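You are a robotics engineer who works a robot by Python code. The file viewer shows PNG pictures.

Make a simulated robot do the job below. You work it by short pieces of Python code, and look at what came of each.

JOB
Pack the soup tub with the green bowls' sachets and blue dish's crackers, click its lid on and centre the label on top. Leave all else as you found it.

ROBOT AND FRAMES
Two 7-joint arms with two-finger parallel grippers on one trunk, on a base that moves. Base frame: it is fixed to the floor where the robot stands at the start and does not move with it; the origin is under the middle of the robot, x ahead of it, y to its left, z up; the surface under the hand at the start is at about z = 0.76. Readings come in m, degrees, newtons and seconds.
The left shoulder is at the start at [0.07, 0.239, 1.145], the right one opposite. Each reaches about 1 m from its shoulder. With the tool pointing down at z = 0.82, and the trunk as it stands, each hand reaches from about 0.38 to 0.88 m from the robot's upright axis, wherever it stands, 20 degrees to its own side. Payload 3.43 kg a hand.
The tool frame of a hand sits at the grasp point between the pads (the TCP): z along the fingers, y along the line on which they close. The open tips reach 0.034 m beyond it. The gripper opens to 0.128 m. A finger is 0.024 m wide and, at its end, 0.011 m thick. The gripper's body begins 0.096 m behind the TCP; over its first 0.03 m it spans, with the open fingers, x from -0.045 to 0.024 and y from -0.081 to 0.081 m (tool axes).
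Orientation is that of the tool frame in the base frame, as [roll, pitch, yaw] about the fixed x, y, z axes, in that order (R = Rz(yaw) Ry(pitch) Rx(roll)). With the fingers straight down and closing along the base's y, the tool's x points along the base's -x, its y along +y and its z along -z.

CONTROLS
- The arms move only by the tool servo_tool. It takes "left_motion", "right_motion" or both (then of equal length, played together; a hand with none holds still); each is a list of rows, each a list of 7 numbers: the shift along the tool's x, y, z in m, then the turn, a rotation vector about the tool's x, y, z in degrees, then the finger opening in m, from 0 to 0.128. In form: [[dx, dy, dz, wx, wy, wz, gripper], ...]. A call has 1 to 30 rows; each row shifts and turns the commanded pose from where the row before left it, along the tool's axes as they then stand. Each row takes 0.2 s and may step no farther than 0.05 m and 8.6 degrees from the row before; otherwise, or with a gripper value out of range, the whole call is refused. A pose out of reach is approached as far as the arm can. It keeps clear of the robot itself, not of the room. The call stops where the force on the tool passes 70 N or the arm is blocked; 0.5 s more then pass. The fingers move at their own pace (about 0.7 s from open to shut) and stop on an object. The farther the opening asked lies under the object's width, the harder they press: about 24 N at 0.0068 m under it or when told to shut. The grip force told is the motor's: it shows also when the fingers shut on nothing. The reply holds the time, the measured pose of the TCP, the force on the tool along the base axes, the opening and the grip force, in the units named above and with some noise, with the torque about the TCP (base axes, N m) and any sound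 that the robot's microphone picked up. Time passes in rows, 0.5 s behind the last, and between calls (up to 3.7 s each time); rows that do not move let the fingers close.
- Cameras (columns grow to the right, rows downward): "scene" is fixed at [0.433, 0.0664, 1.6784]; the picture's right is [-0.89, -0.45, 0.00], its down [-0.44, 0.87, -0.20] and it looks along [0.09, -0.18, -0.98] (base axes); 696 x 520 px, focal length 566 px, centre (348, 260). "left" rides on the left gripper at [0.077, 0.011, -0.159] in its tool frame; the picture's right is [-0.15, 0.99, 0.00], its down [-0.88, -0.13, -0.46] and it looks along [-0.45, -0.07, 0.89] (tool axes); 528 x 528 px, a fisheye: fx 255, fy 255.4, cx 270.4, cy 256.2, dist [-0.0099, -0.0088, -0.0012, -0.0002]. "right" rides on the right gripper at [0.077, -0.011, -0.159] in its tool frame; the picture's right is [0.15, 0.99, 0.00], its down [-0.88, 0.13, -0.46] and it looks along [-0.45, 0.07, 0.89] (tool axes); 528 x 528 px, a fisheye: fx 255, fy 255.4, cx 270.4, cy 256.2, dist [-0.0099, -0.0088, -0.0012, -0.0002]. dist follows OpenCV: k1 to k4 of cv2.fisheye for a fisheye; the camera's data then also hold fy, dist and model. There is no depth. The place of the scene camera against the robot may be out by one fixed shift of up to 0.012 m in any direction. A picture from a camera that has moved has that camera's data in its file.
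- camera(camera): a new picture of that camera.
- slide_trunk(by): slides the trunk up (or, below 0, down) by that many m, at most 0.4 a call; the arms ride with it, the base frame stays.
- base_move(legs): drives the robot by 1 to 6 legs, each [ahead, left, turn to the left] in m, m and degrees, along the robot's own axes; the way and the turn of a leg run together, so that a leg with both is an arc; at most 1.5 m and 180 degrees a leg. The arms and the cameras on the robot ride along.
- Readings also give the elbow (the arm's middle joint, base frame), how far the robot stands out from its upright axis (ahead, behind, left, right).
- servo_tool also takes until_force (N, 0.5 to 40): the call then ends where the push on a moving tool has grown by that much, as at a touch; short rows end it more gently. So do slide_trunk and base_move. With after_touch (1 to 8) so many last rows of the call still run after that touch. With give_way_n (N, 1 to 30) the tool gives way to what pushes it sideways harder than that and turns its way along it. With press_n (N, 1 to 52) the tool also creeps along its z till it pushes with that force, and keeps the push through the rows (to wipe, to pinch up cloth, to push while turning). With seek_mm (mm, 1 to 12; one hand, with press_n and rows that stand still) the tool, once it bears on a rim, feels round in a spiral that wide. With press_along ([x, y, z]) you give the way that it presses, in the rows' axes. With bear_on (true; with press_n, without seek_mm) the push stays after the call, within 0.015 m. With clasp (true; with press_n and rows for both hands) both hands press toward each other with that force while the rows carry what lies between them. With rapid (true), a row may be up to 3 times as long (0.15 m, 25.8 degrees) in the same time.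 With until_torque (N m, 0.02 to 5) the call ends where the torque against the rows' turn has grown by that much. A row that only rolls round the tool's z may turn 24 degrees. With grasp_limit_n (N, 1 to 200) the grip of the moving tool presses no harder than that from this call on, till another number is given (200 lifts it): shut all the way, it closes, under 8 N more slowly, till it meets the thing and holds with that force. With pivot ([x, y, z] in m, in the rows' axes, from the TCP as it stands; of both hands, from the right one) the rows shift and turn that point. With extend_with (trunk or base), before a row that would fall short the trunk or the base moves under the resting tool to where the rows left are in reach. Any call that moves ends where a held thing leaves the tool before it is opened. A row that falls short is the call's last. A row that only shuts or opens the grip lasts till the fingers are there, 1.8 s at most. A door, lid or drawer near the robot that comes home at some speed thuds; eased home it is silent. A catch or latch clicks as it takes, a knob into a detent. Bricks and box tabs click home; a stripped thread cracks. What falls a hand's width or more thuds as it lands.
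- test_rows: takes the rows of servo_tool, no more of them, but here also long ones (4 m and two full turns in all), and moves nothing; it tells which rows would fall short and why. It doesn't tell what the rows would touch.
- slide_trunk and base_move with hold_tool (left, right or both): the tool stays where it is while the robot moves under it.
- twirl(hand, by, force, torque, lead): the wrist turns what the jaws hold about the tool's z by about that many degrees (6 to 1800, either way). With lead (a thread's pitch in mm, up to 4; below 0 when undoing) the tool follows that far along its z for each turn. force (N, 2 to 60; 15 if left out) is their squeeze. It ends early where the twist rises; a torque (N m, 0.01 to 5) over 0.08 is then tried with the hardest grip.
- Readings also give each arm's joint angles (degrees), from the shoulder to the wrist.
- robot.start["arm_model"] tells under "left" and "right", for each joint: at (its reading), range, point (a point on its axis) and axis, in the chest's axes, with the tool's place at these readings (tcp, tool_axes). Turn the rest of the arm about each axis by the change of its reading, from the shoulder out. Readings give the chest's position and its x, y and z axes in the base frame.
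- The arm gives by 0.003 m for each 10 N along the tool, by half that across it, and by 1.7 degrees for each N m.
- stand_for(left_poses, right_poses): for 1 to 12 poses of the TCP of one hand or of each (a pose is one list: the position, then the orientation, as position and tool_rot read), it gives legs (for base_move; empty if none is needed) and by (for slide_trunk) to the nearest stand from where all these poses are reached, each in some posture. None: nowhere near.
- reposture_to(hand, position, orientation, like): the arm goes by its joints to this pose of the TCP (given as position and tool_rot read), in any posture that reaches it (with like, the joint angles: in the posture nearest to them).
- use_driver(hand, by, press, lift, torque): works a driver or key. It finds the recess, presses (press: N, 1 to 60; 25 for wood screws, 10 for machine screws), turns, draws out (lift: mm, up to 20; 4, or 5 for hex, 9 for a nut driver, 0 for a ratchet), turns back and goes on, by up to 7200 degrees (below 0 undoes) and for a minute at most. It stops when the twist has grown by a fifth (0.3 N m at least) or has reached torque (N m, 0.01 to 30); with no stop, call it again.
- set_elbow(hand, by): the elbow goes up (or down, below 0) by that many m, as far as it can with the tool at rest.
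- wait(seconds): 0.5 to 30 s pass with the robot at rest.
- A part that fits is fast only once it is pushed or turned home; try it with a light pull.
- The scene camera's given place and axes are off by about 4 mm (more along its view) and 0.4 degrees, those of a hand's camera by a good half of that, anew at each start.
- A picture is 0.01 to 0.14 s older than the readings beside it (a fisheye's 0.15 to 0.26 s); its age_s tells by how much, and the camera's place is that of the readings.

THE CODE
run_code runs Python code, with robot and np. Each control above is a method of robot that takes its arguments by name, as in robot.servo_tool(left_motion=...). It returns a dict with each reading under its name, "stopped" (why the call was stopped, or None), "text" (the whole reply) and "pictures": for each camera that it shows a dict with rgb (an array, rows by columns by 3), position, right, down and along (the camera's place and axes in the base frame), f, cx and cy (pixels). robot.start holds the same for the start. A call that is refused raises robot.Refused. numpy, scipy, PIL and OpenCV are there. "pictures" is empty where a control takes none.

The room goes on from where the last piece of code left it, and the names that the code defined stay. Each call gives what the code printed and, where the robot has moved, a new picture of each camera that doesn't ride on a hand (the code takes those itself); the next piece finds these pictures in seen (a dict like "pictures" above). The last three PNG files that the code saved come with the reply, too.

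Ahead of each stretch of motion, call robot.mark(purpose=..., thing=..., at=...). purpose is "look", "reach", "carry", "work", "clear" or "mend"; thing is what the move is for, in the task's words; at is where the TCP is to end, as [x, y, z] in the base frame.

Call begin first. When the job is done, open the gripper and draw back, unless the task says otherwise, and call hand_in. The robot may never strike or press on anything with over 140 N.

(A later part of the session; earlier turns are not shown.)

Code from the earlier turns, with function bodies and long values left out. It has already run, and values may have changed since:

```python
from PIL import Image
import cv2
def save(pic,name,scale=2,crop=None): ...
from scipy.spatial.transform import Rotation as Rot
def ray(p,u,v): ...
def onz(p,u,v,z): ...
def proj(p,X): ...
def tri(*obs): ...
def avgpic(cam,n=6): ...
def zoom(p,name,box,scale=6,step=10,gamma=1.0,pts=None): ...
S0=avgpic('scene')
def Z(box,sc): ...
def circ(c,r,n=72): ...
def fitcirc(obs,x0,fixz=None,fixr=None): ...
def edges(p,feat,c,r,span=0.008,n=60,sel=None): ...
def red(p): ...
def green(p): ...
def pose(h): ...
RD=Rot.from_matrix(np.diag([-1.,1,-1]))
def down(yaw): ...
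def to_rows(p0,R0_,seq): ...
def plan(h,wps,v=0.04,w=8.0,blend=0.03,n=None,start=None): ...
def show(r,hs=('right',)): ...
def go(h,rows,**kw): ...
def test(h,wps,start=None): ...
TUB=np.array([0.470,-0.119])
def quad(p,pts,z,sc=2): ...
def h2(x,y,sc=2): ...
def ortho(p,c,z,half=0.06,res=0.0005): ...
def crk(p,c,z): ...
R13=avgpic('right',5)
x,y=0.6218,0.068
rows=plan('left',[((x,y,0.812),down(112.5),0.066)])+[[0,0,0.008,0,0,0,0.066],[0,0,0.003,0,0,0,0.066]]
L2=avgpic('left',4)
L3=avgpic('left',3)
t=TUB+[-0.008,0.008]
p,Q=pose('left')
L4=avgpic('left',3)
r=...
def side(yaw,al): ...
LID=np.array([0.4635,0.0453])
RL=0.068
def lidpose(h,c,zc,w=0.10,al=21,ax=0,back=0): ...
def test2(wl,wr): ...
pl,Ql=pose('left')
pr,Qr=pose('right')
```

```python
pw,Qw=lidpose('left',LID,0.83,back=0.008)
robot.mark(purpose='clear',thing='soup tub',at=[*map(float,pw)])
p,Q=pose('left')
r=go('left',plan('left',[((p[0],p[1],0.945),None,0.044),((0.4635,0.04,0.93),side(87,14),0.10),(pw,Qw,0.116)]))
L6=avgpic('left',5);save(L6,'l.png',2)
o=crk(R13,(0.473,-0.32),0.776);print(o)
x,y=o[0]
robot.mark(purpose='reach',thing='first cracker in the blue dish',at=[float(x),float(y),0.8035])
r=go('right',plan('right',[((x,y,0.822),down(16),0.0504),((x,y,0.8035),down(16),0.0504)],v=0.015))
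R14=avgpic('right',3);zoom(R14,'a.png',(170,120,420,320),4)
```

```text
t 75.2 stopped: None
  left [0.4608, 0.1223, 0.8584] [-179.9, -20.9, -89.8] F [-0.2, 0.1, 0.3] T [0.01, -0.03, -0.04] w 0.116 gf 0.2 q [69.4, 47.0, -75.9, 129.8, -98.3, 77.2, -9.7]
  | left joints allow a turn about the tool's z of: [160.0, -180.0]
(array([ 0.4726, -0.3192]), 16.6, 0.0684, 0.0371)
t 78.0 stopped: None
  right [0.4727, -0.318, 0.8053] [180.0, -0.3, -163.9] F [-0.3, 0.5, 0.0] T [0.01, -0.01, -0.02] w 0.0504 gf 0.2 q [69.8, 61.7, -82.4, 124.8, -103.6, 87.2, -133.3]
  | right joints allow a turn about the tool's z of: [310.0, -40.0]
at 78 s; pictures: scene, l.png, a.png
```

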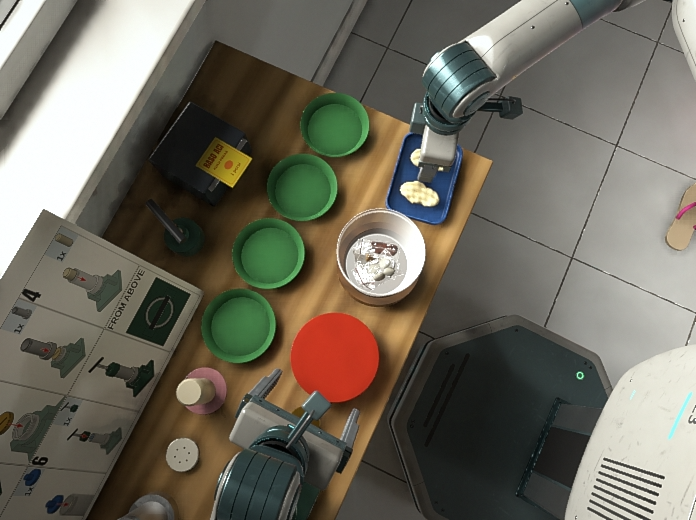

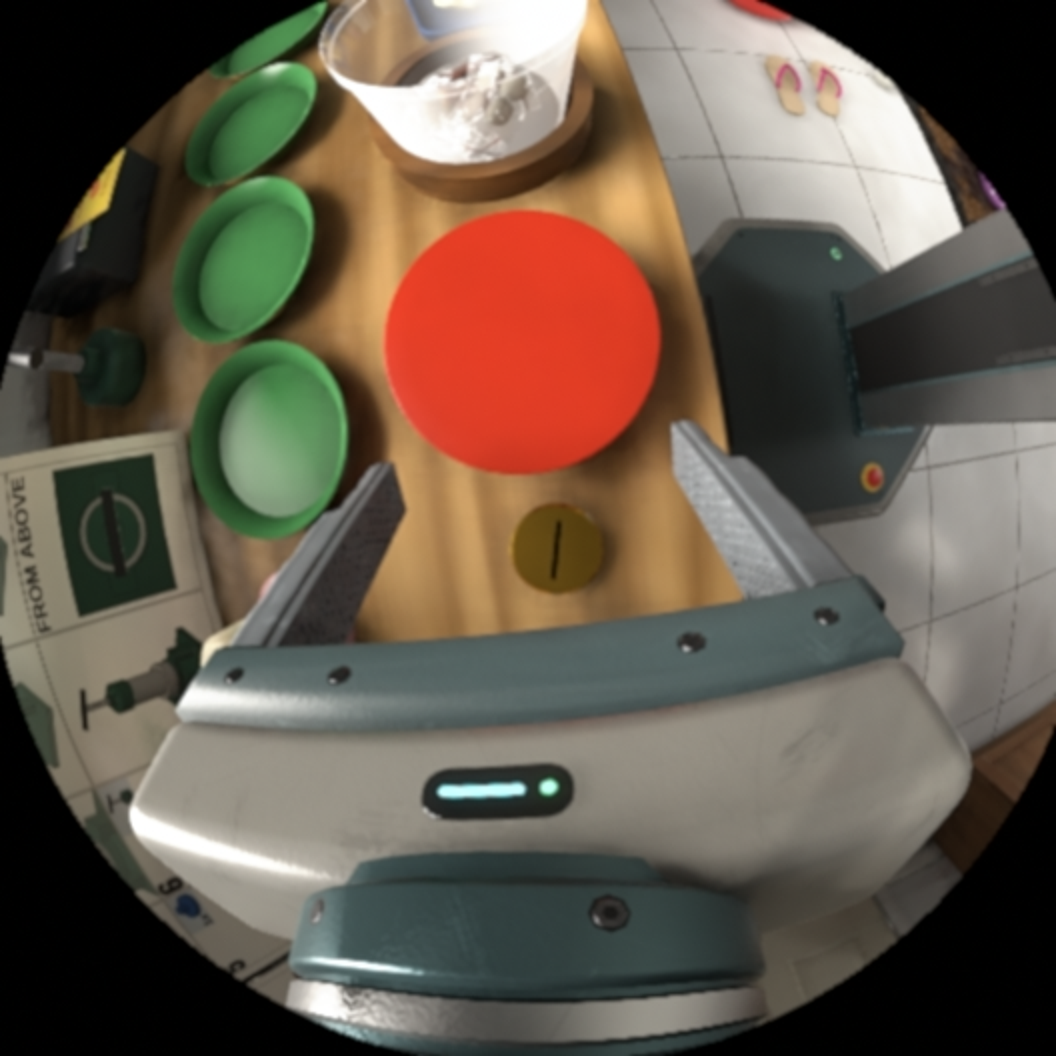

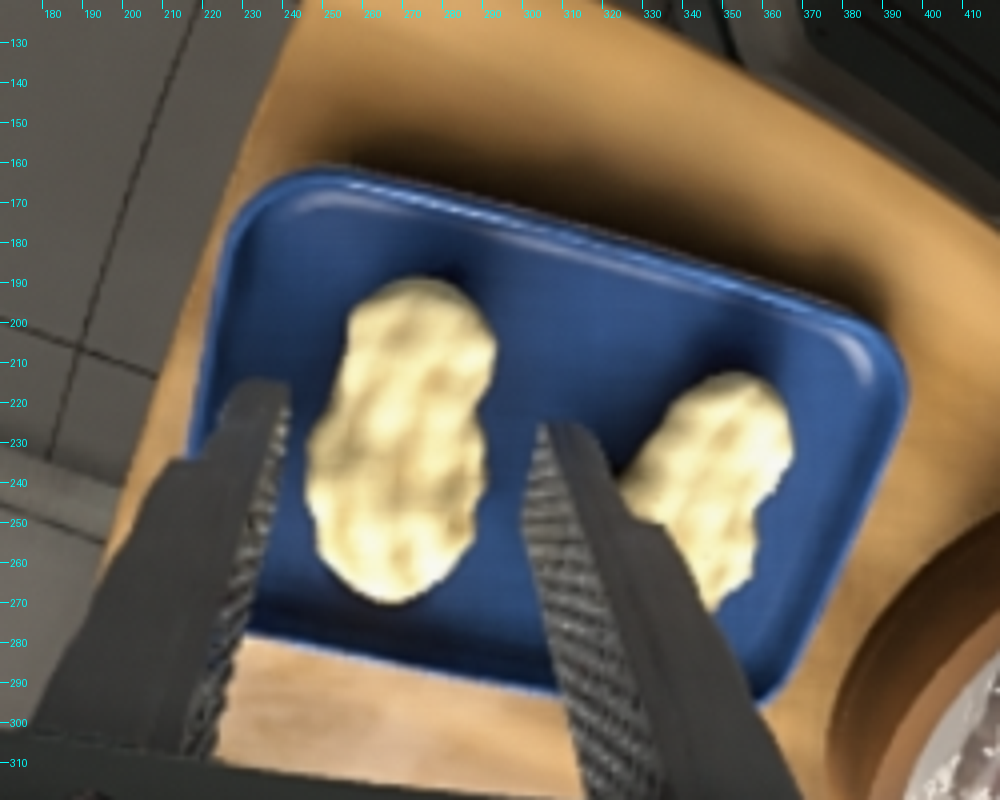

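```python
S4=avgpic('scene',5)
zoom(S4,'b.png',(330,200,435,310),7,pts=circ((0.4707,-0.1181,0.8674),0.0666,36))
zoom(S0,'c.png',(330,200,435,310),7,pts=circ((0.4707,-0.1181,0.8674),0.0666,36))
r=go('right',[[0,-0.0015,0.002,0,0,0,0.0504],[0,0,0,0,0,0,0.0]],grasp_limit_n=3)
R15=avgpic('right',3);zoom(R15,'a.png',(170,120,420,320),4)
```

```text
t 79.6 stopped: None
  right [0.4718, -0.319, 0.8036] [-179.8, -0.2, -163.9] F [0.1, -1.1, -0.5] T [0.02, -0.02, -0.01] w 0.0372 gf 4.3 q [69.5, 61.8, -82.5, 124.8, -104.2, 87.0, -133.3]
  | right joints allow a turn about the tool's z of: [310.0, -40.0]
at 80 s; pictures: scene, b.png, c.png, a.png
```

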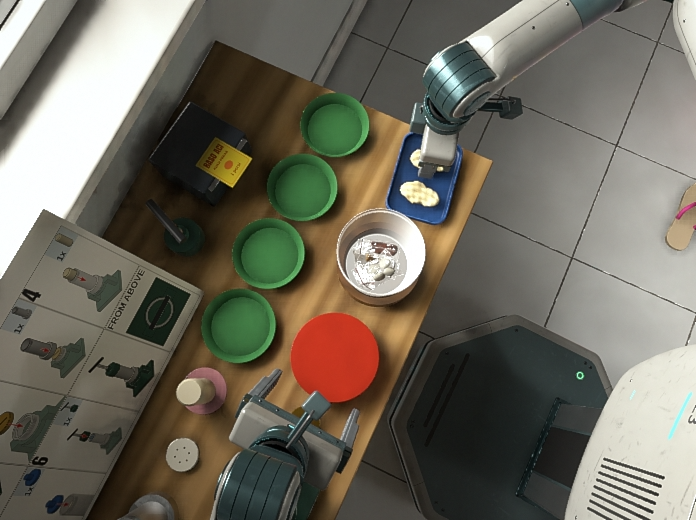

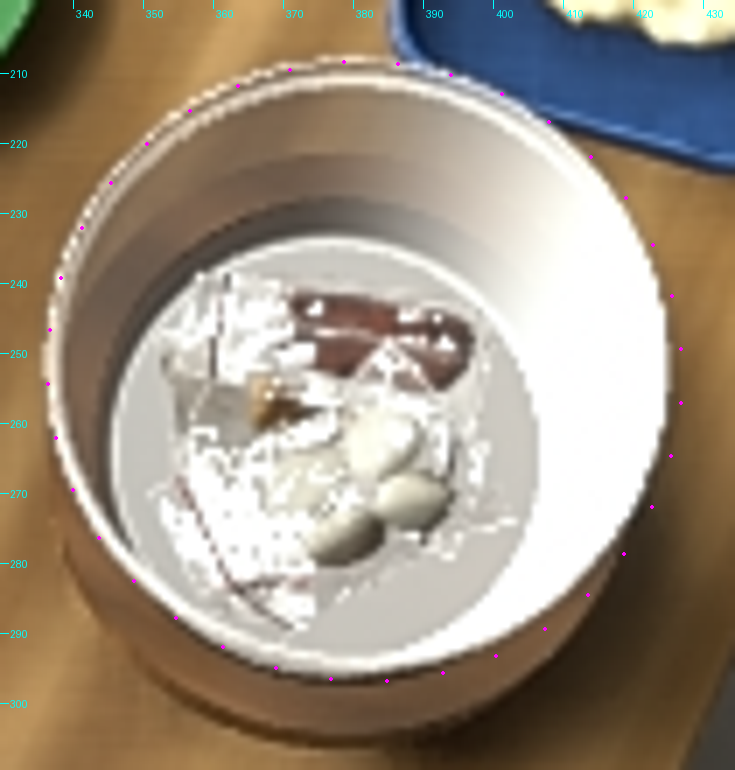

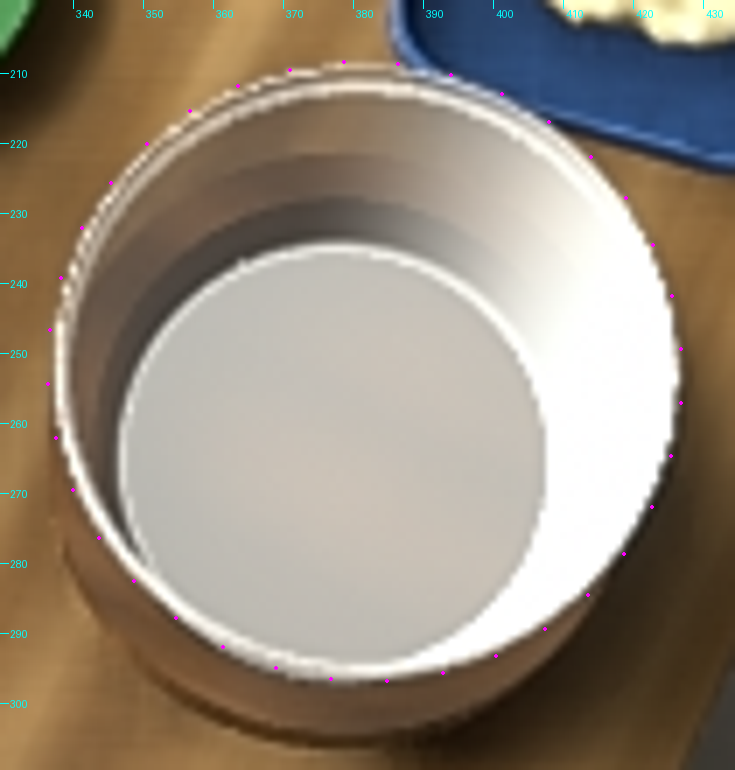

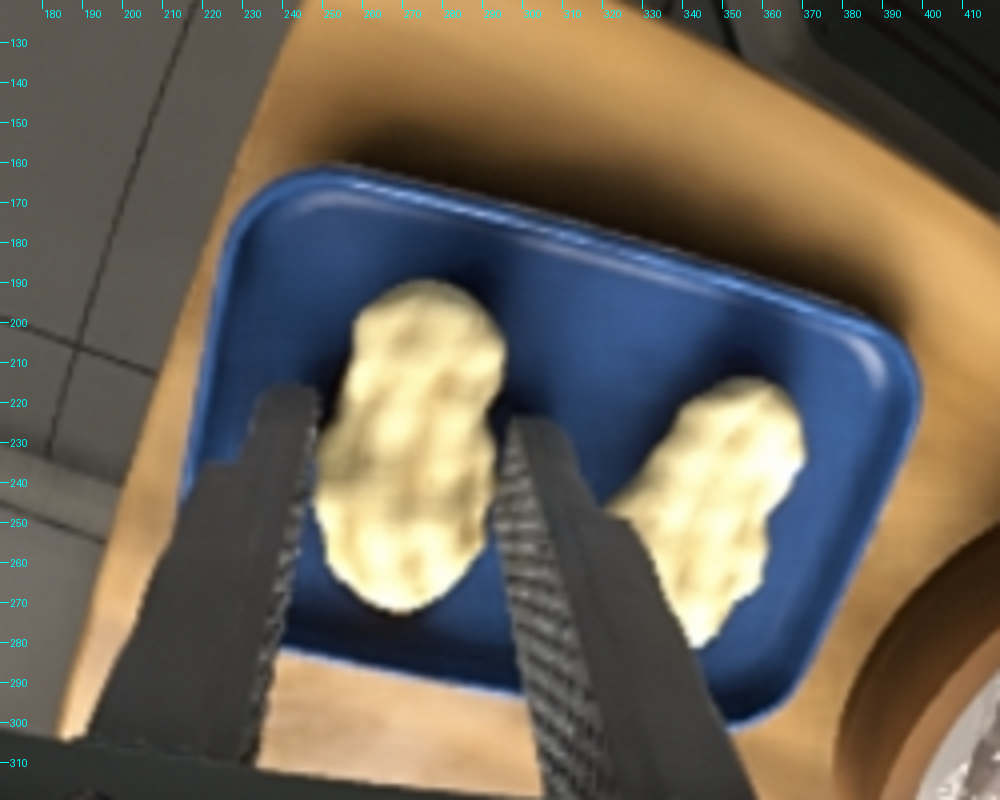

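```python
TUB=np.array([0.4725,-0.119])
t=TUB+[0.0,-0.012]
robot.mark(purpose='carry',thing='first cracker to the soup tub',at=[*map(float,t),0.838])
p,Q=pose('right')
r=go('right',plan('right',[((p[0],p[1],0.86),None,None),((0.472,-0.27,0.942),down(14),None),((*t,0.942),down(10),None),((*t,0.91),down(10),None)],v=0.035))
R16=avgpic('right',5);S5=avgpic('scene',3);L7=avgpic('left',5)
zoom(R16,'a.png',(170,120,390,320),5);zoom(L7,'b.png',(150,0,310,110),7)
```

```text
t 83.1 stopped: None
  right [0.4732, -0.1329, 0.9092] [-180.0, 0.2, -170.2] F [0.7, 0.6, 0.6] T [0.0, -0.02, -0.01] w 0.0368 gf 4.5 q [81.8, 36.1, -79.8, 126.3, -92.5, 98.2, -100.5]
  | right joints allow a turn about the tool's z of: [270.0, -70.0]
at 83 s; pictures: scene, a.png, b.png
```

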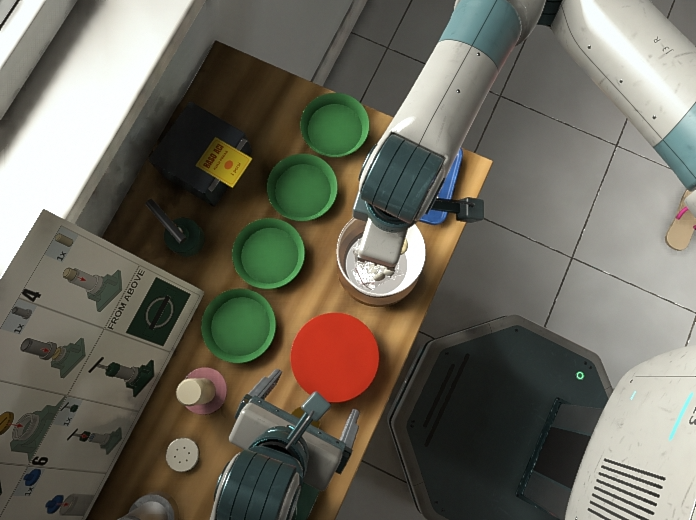

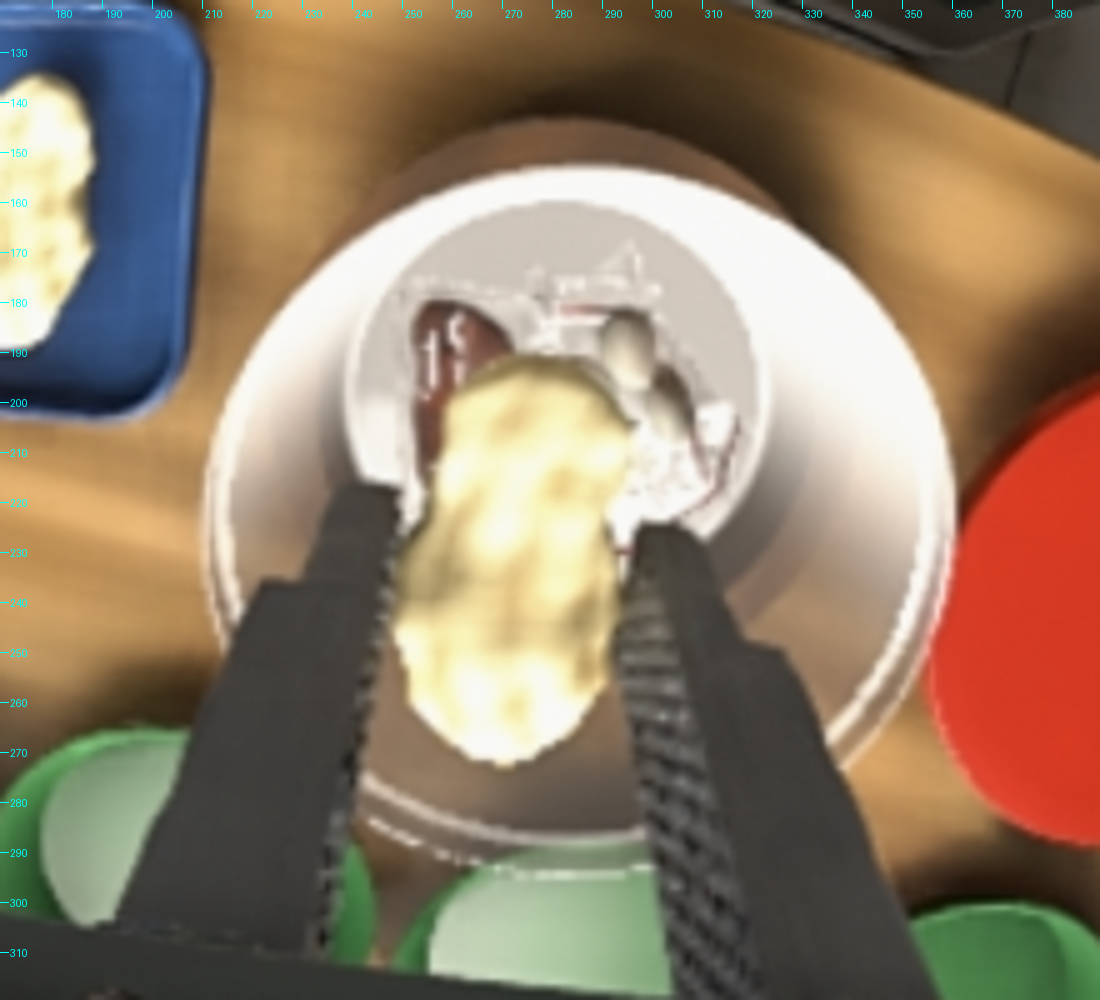

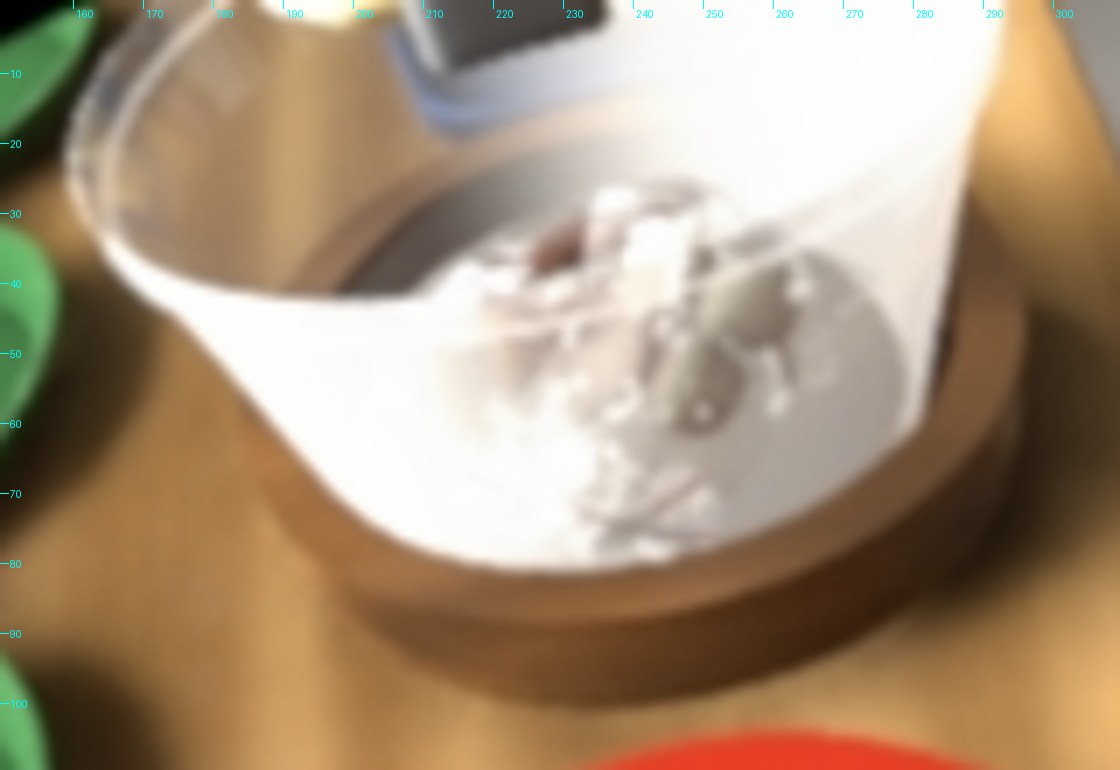

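```python
print(tri((S4,383.5,262.5),(L7,243,37)),tri((S4,388.5,271),(L7,257,43)),tri((S4,379,276),(L7,249.5,55)),tri((S4,395,245),(R16,256,181)))
t=TUB+[0.0,-0.0115]
r=go('right',plan('right',[((*t,0.852),down(10),None)],v=0.025))
r=go('right',[[0,0,0.004,0,0,0,0.0]]*5,until_force=2.0)
R17=avgpic('right',3);L8=avgpic('left',3)
zoom(R17,'a.png',(170,120,390,320),4);zoom(L8,'b.png',(150,0,310,110),6)
```

```text
(array([ 0.4635, -0.1195,  0.7991]), [9.63387893289048e-05, 9.633878932890085e-05]) (array([ 0.4498, -0.1123,  0.7908]), [0.0009398429553289993, 0.0009398429553289433]) (array([ 0.4603, -0.0996,  0.7834]), [0.0005740767550068914, 0.0005740767550069286]) (array([ 0.4581, -0.157 ,  0.7788]), [0.0026245514236222073, 0.0026245514236221423])
t 84.4 stopped: None
  right [0.4713, -0.1299, 0.8534] [-180.0, 0.0, -169.8] F [0.0, 0.2, 0.5] T [0.02, -0.02, 0.0] w 0.0368 gf 3.9 q [76.4, 35.9, -83.2, 125.5, -99.9, 95.3, -101.9]
  | right joints allow a turn about the tool's z of: [280.0, -70.0]
t 86.2 stopped: None
  right [0.4725, -0.1302, 0.8317] [-180.0, -0.1, -169.7] F [0.2, -1.0, 0.4] T [0.0, 0.03, 0.02] w 0.0368 gf 4.3 q [74.6, 35.9, -84.3, 124.8, -102.3, 94.3, -102.7]
  | right joints allow a turn about the tool's z of: [280.0, -70.0]
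at 90 s; pictures: scene, a.png, b.png
```

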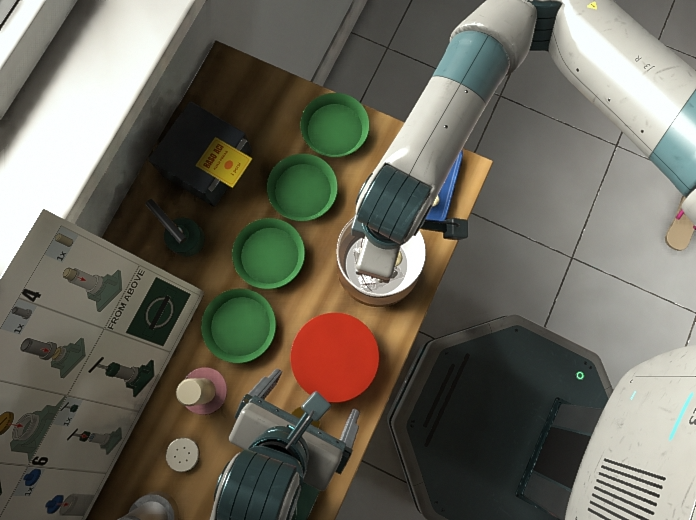

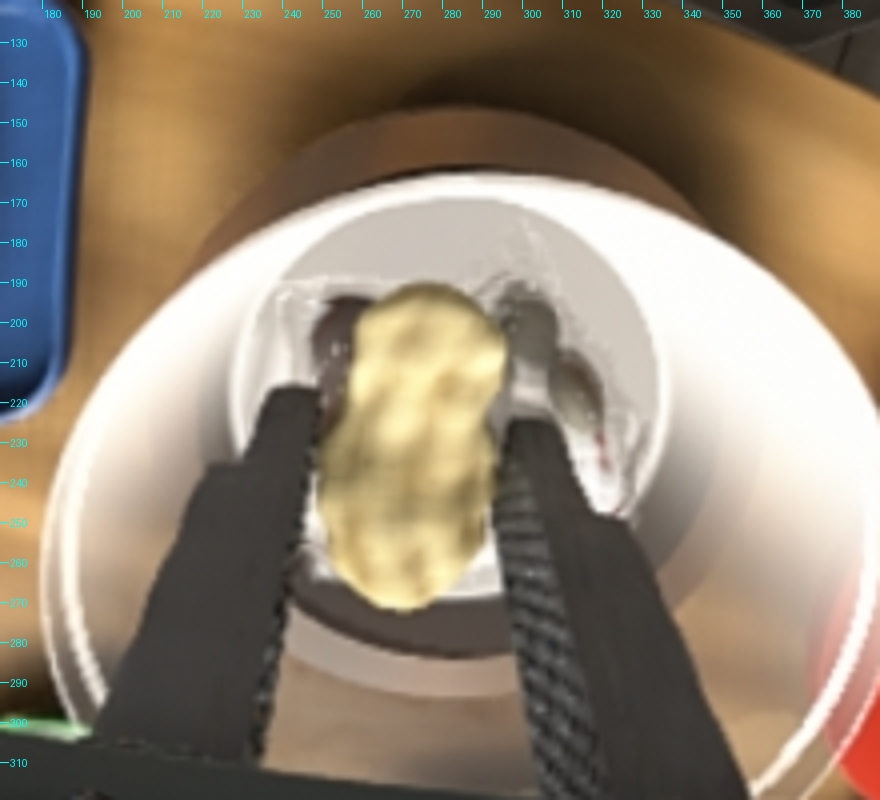

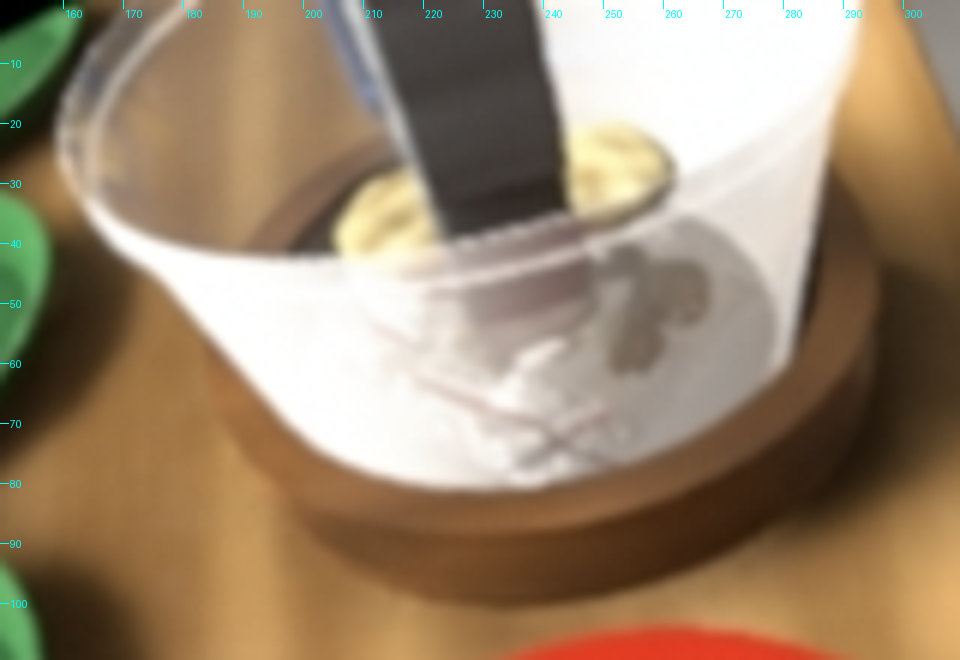

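```python
p,Q=pose('right')
robot.mark(purpose='clear',thing='first cracker',at=[float(p[0]),float(p[1]),0.935])
r=go('right',[[0,0,0,0,0,0,0.046]])
x,y=0.4622,-0.2570
robot.mark(purpose='reach',thing='second cracker in the blue dish',at=[x,y,0.8035])
p,Q=pose('right')
rows=plan('right',[((p[0],p[1],0.935),None,0.046),((x,y+0.01,0.93),down(5),0.053),((x,y,0.87),down(4.5),0.053),((x,y,0.816),down(4.5),0.053)])+[[0,0,0.009,0,0,0,0.053],[0,0,0.0035,0,0,0,0.053]]
r=go('right',rows)
R18=avgpic('right',3);L9=avgpic('left',3);S6=avgpic('scene',3)
zoom(R18,'a.png',(170,120,528,400),3);zoom(L9,'b.png',(150,0,310,110),6)
```

```text
t 90.6 stopped: None
  right [0.4725, -0.1302, 0.8317] [179.9, -0.2, -169.5] F [0.4, -0.6, 0.9] T [0.01, 0.0, 0.0] w 0.046 gf 0.0 q [74.6, 36.0, -84.3, 124.8, -102.3, 94.3, -102.7]
  | right joints allow a turn about the tool's z of: [280.0, -70.0]
t 93.7 stopped: None
  right [0.4609, -0.2577, 0.8044] [-179.9, 0.1, -175.9] F [-0.3, -0.3, -1.5] T [-0.01, -0.02, 0.0] w 0.0531 gf 0.1 q [69.6, 54.5, -82.7, 128.4, -105.4, 89.9, -111.0]
  | right joints allow a turn about the tool's z of: [290.0, -60.0]
at 99 s; pictures: scene, a.png, b.png
```

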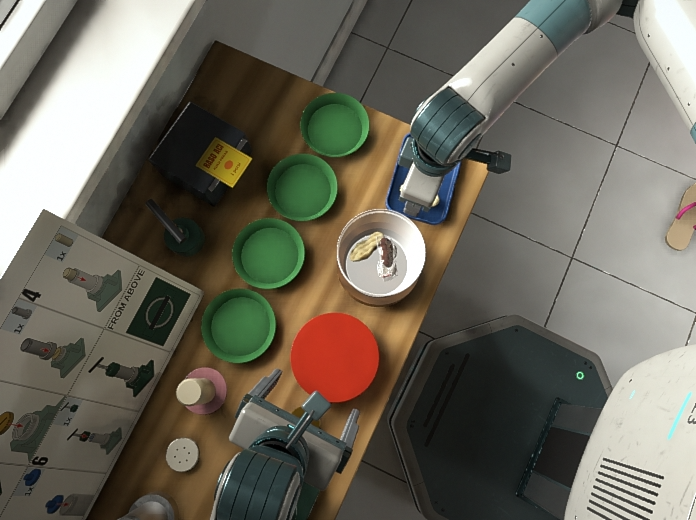

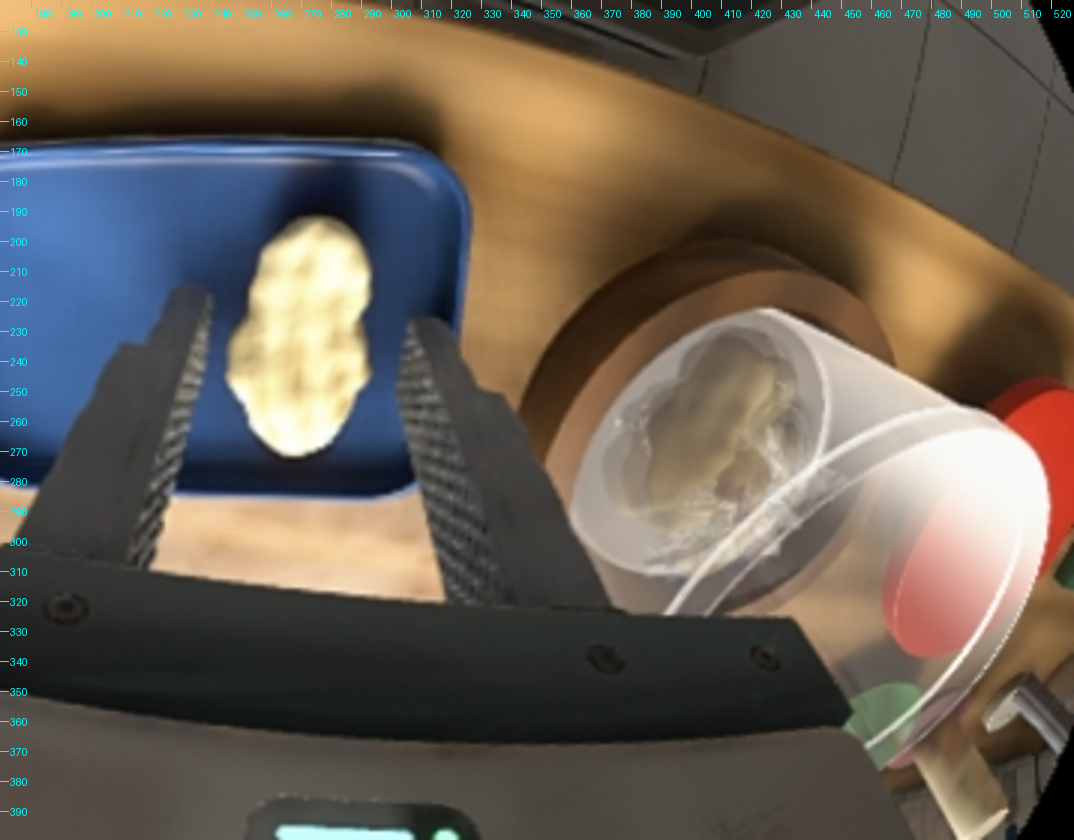

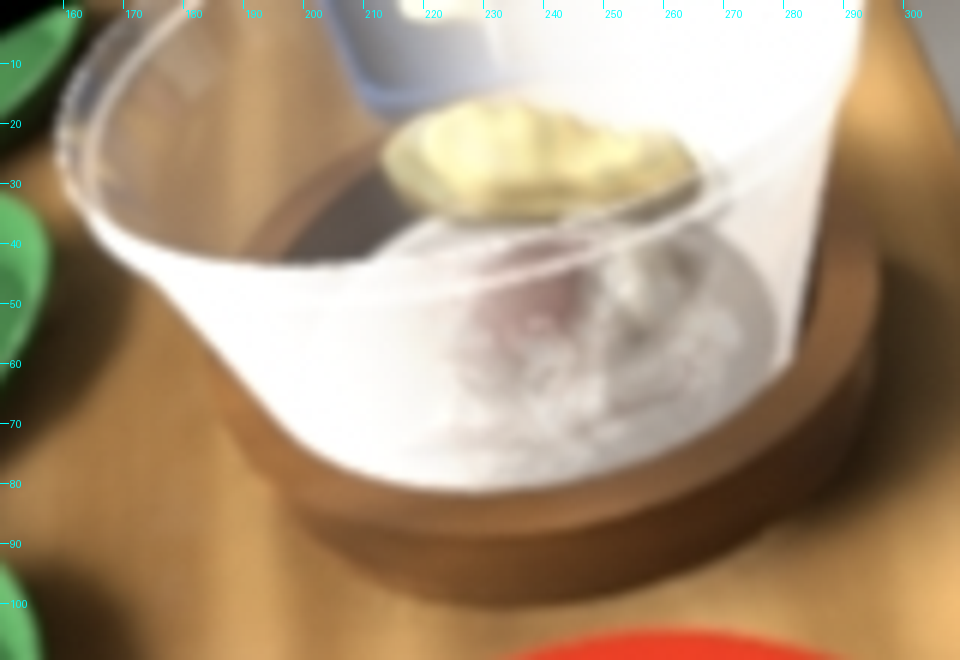

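```python
r=go('right',[[-0.001,-0.001,0.001,0,0,0,0.053],[0,0,0,0,0,0,0.0]],grasp_limit_n=3)
ims=[seen['scene']]
for i in range(3):
    c=robot.camera(camera='scene');ims.append(c['pictures']['scene'])
S7=ims[-1]
Image.fromarray(np.hstack([cv2.resize(p['rgb'][200:310,330:435],None,fx=4,fy=4,interpolation=cv2.INTER_CUBIC) for p in ims])).save('a.png')
L10=avgpic('left',1);R19=avgpic('right',1)
zoom(L10,'b.png',(150,0,310,110),6);zoom(R19,'c.png',(170,120,528,400),3)
```

```text
t 104.4 stopped: None
  right [0.4626, -0.2588, 0.8032] [180.0, -0.1, -175.8] F [0.0, 0.8, -0.4] T [-0.01, 0.01, -0.01] w 0.0389 gf 2.4 q [69.5, 54.6, -82.7, 127.9, -105.2, 89.8, -111.5]
  | right joints allow a turn about the tool's z of: [290.0, -60.0]
at 108 s; pictures: scene, a.png, b.png, c.png
```

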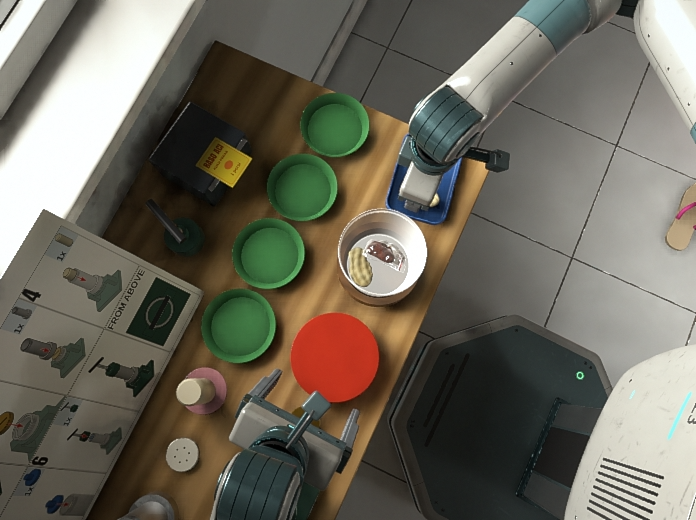

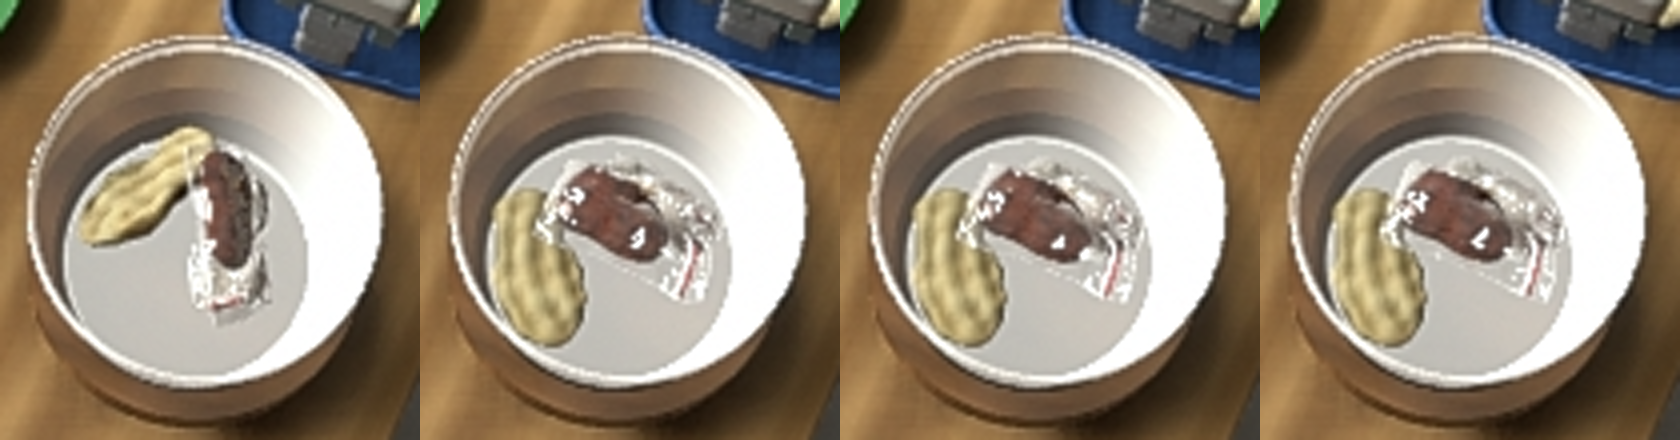

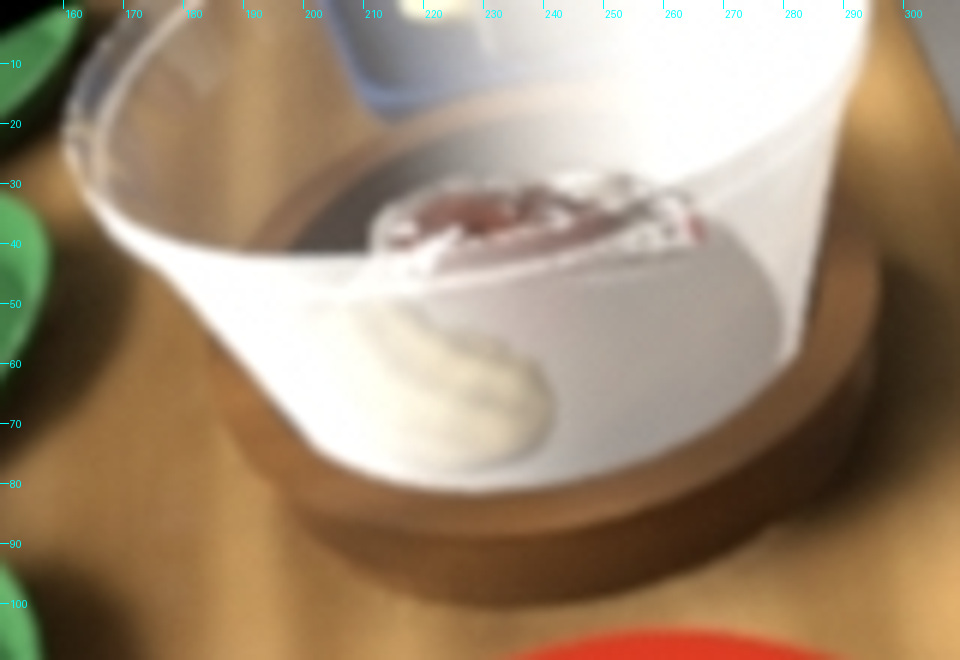

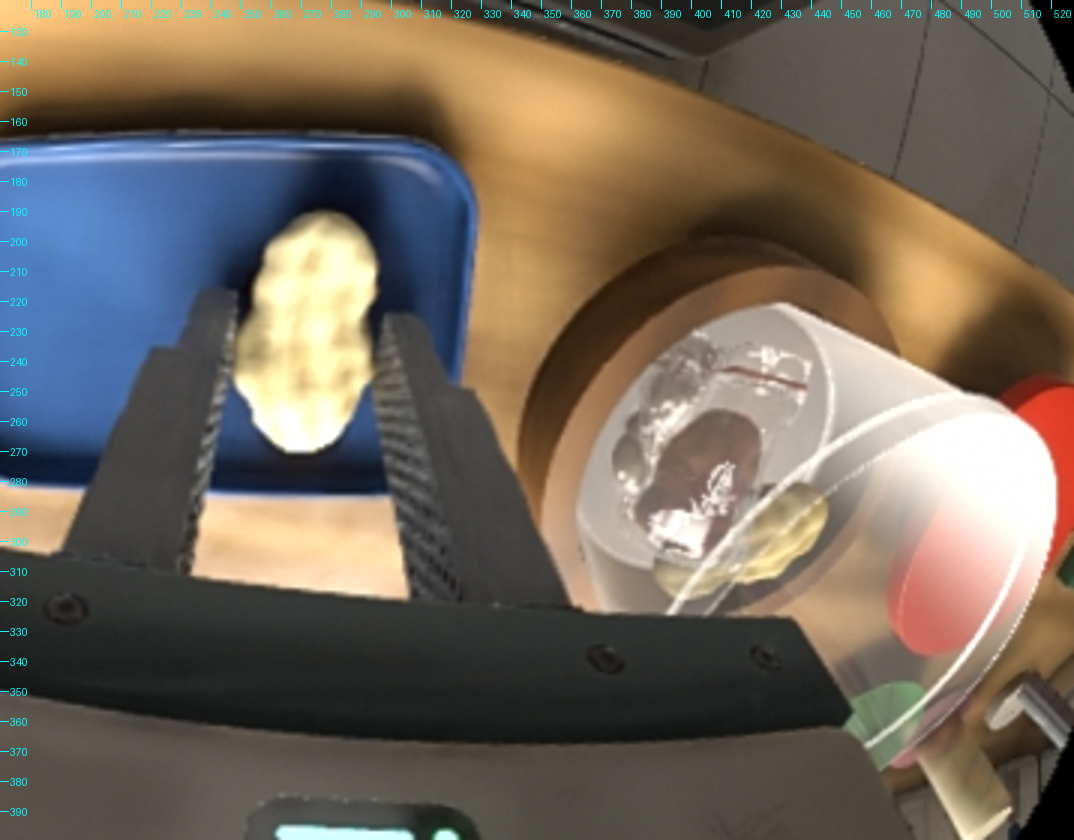

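```python
TUB=np.array([0.471,-0.119])
t=TUB+[-0.003,0.009]
robot.mark(purpose='carry',thing='second cracker to the soup tub',at=[*map(float,t),0.832])
p,Q=pose('right')
r=go('right',plan('right',[((p[0],p[1],0.88),None,None),((0.464,-0.235,0.942),down(0),None),((*t,0.942),down(-20),None),((*t,0.905),down(-24),None)],v=0.035))
R20=avgpic('right',1);S8=avgpic('scene',1);L11=avgpic('left',1)
zoom(R20,'a.png',(170,120,390,320),5);zoom(L11,'b.png',(150,0,310,110),6)
```

```text
t 111.0 stopped: None
  right [0.4665, -0.1078, 0.9047] [180.0, 0.2, 155.9] F [-0.9, 0.0, -0.6] T [-0.03, 0.01, 0.04] w 0.0389 gf 2.3 q [82.0, 32.6, -80.4, 126.2, -92.9, 98.3, -63.2]
  | right joints allow a turn about the tool's z of: [230.0, -100.0]
at 113 s; pictures: scene, a.png, b.png
```

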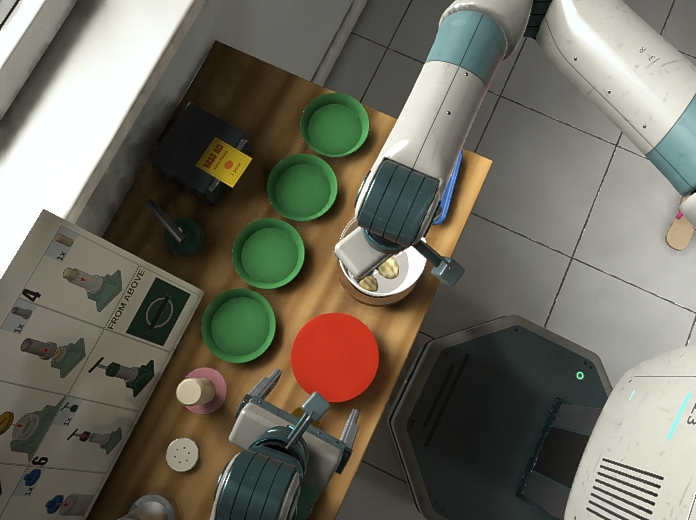

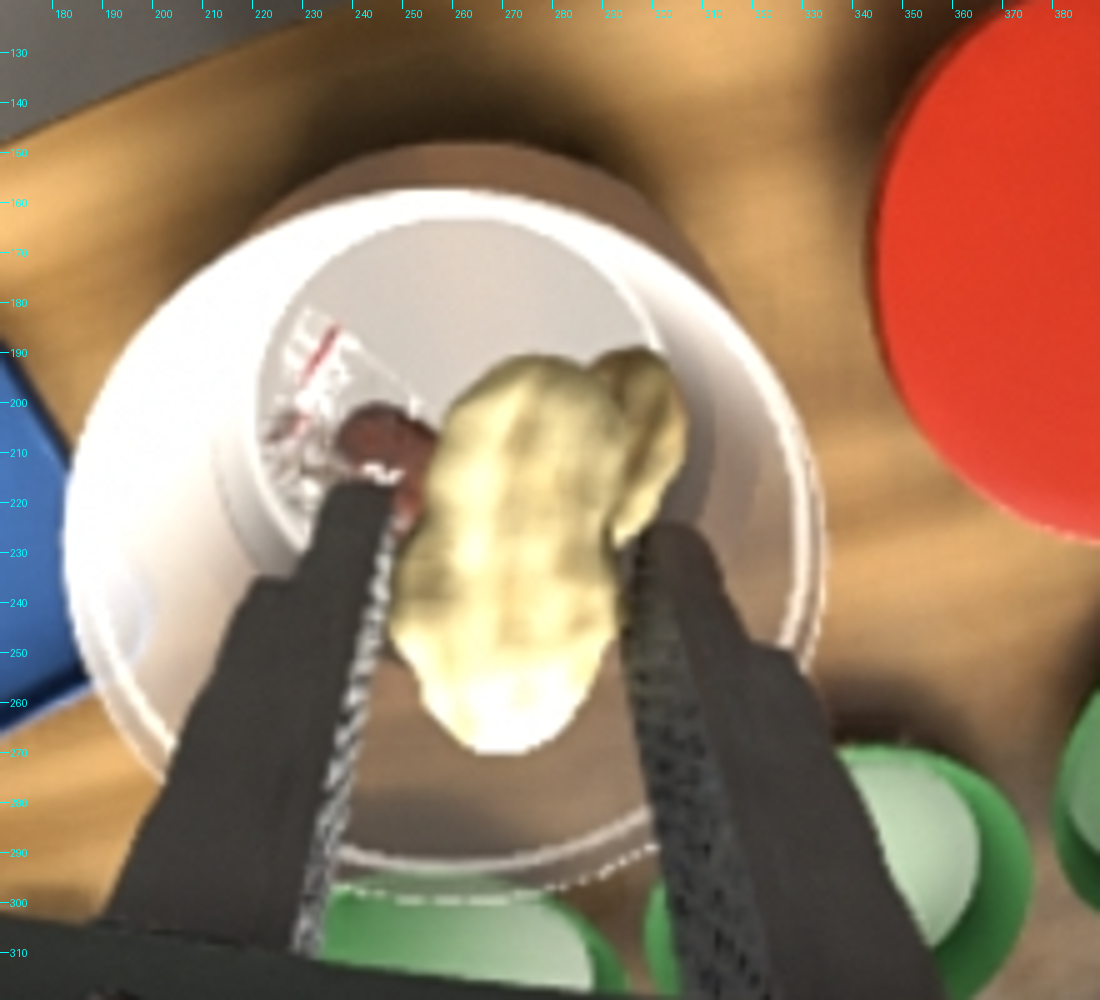

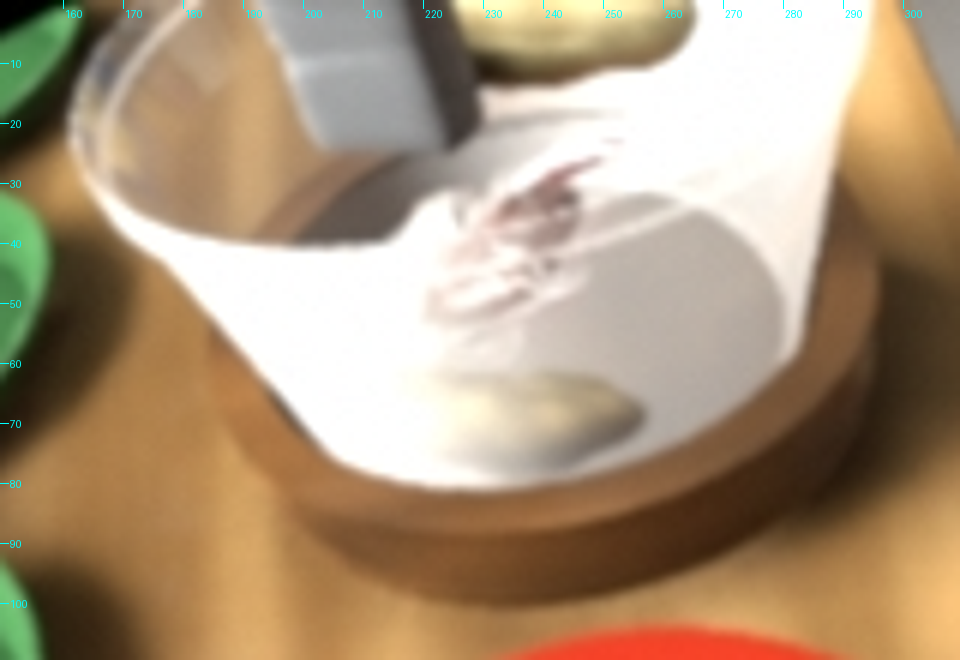

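```python
t=np.array([0.462,-0.118])
r=go('right',plan('right',[((*t,0.86),down(-28),None),((*t,0.833),down(-30),None)],v=0.022))
robot.mark(purpose='clear',thing='second cracker',at=[*map(float,t),0.935])
r=go('right',[[0,0,0,0,0,0,0.05]])
R21=avgpic('right',1);zoom(R21,'a.png',(170,120,390,320),4)
pw,Qw=lidpose('right',LID,0.83,back=0.004)
robot.mark(purpose='reach',thing='lid',at=[*map(float,lidpose('right',LID,0.786)[0])])
p,Q=pose('right')
r=go('right',plan('right',[((p[0]+0.002,p[1],0.94),None,0.05),((0.4635,-0.032,0.925),Qw,0.116),(pw,Qw,0.116)],blend=0.022))
R22=avgpic('right',2);L12=avgpic('left',2);save(R22,'r.png',2);save(L12,'l.png',2)
```

```text
t 118.7 stopped: None
  right [0.4625, -0.1175, 0.8339] [179.9, -0.3, 150.2] F [0.0, 0.1, 1.0] T [-0.02, 0.01, 0.04] w 0.0389 gf 1.6 q [75.3, 34.7, -85.1, 126.0, -101.8, 94.0, -59.7]
  | right joints allow a turn about the tool's z of: [230.0, -110.0]
t 119.7 stopped: None
  right [0.4626, -0.1177, 0.8338] [179.9, -0.3, 150.2] F [-0.6, 0.2, -0.1] T [-0.01, 0.02, -0.01] w 0.0502 gf 0.1 q [75.3, 34.7, -85.1, 126.0, -101.8, 93.9, -59.8]
  | right joints allow a turn about the tool's z of: [230.0, -110.0]
t 123.8 stopped: None
  right [0.4635, -0.029, 0.8562] [-179.9, -20.9, 89.8] F [0.1, -0.2, -1.1] T [0.02, 0.01, 0.0] w 0.1161 gf 0.1 q [69.8, 33.0, -77.2, 125.9, -103.2, 80.0, -0.1]
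  | right joints allow a turn about the tool's z of: [180.0, -170.0]
at 126 s; pictures: scene, a.png, r.png, l.png
```

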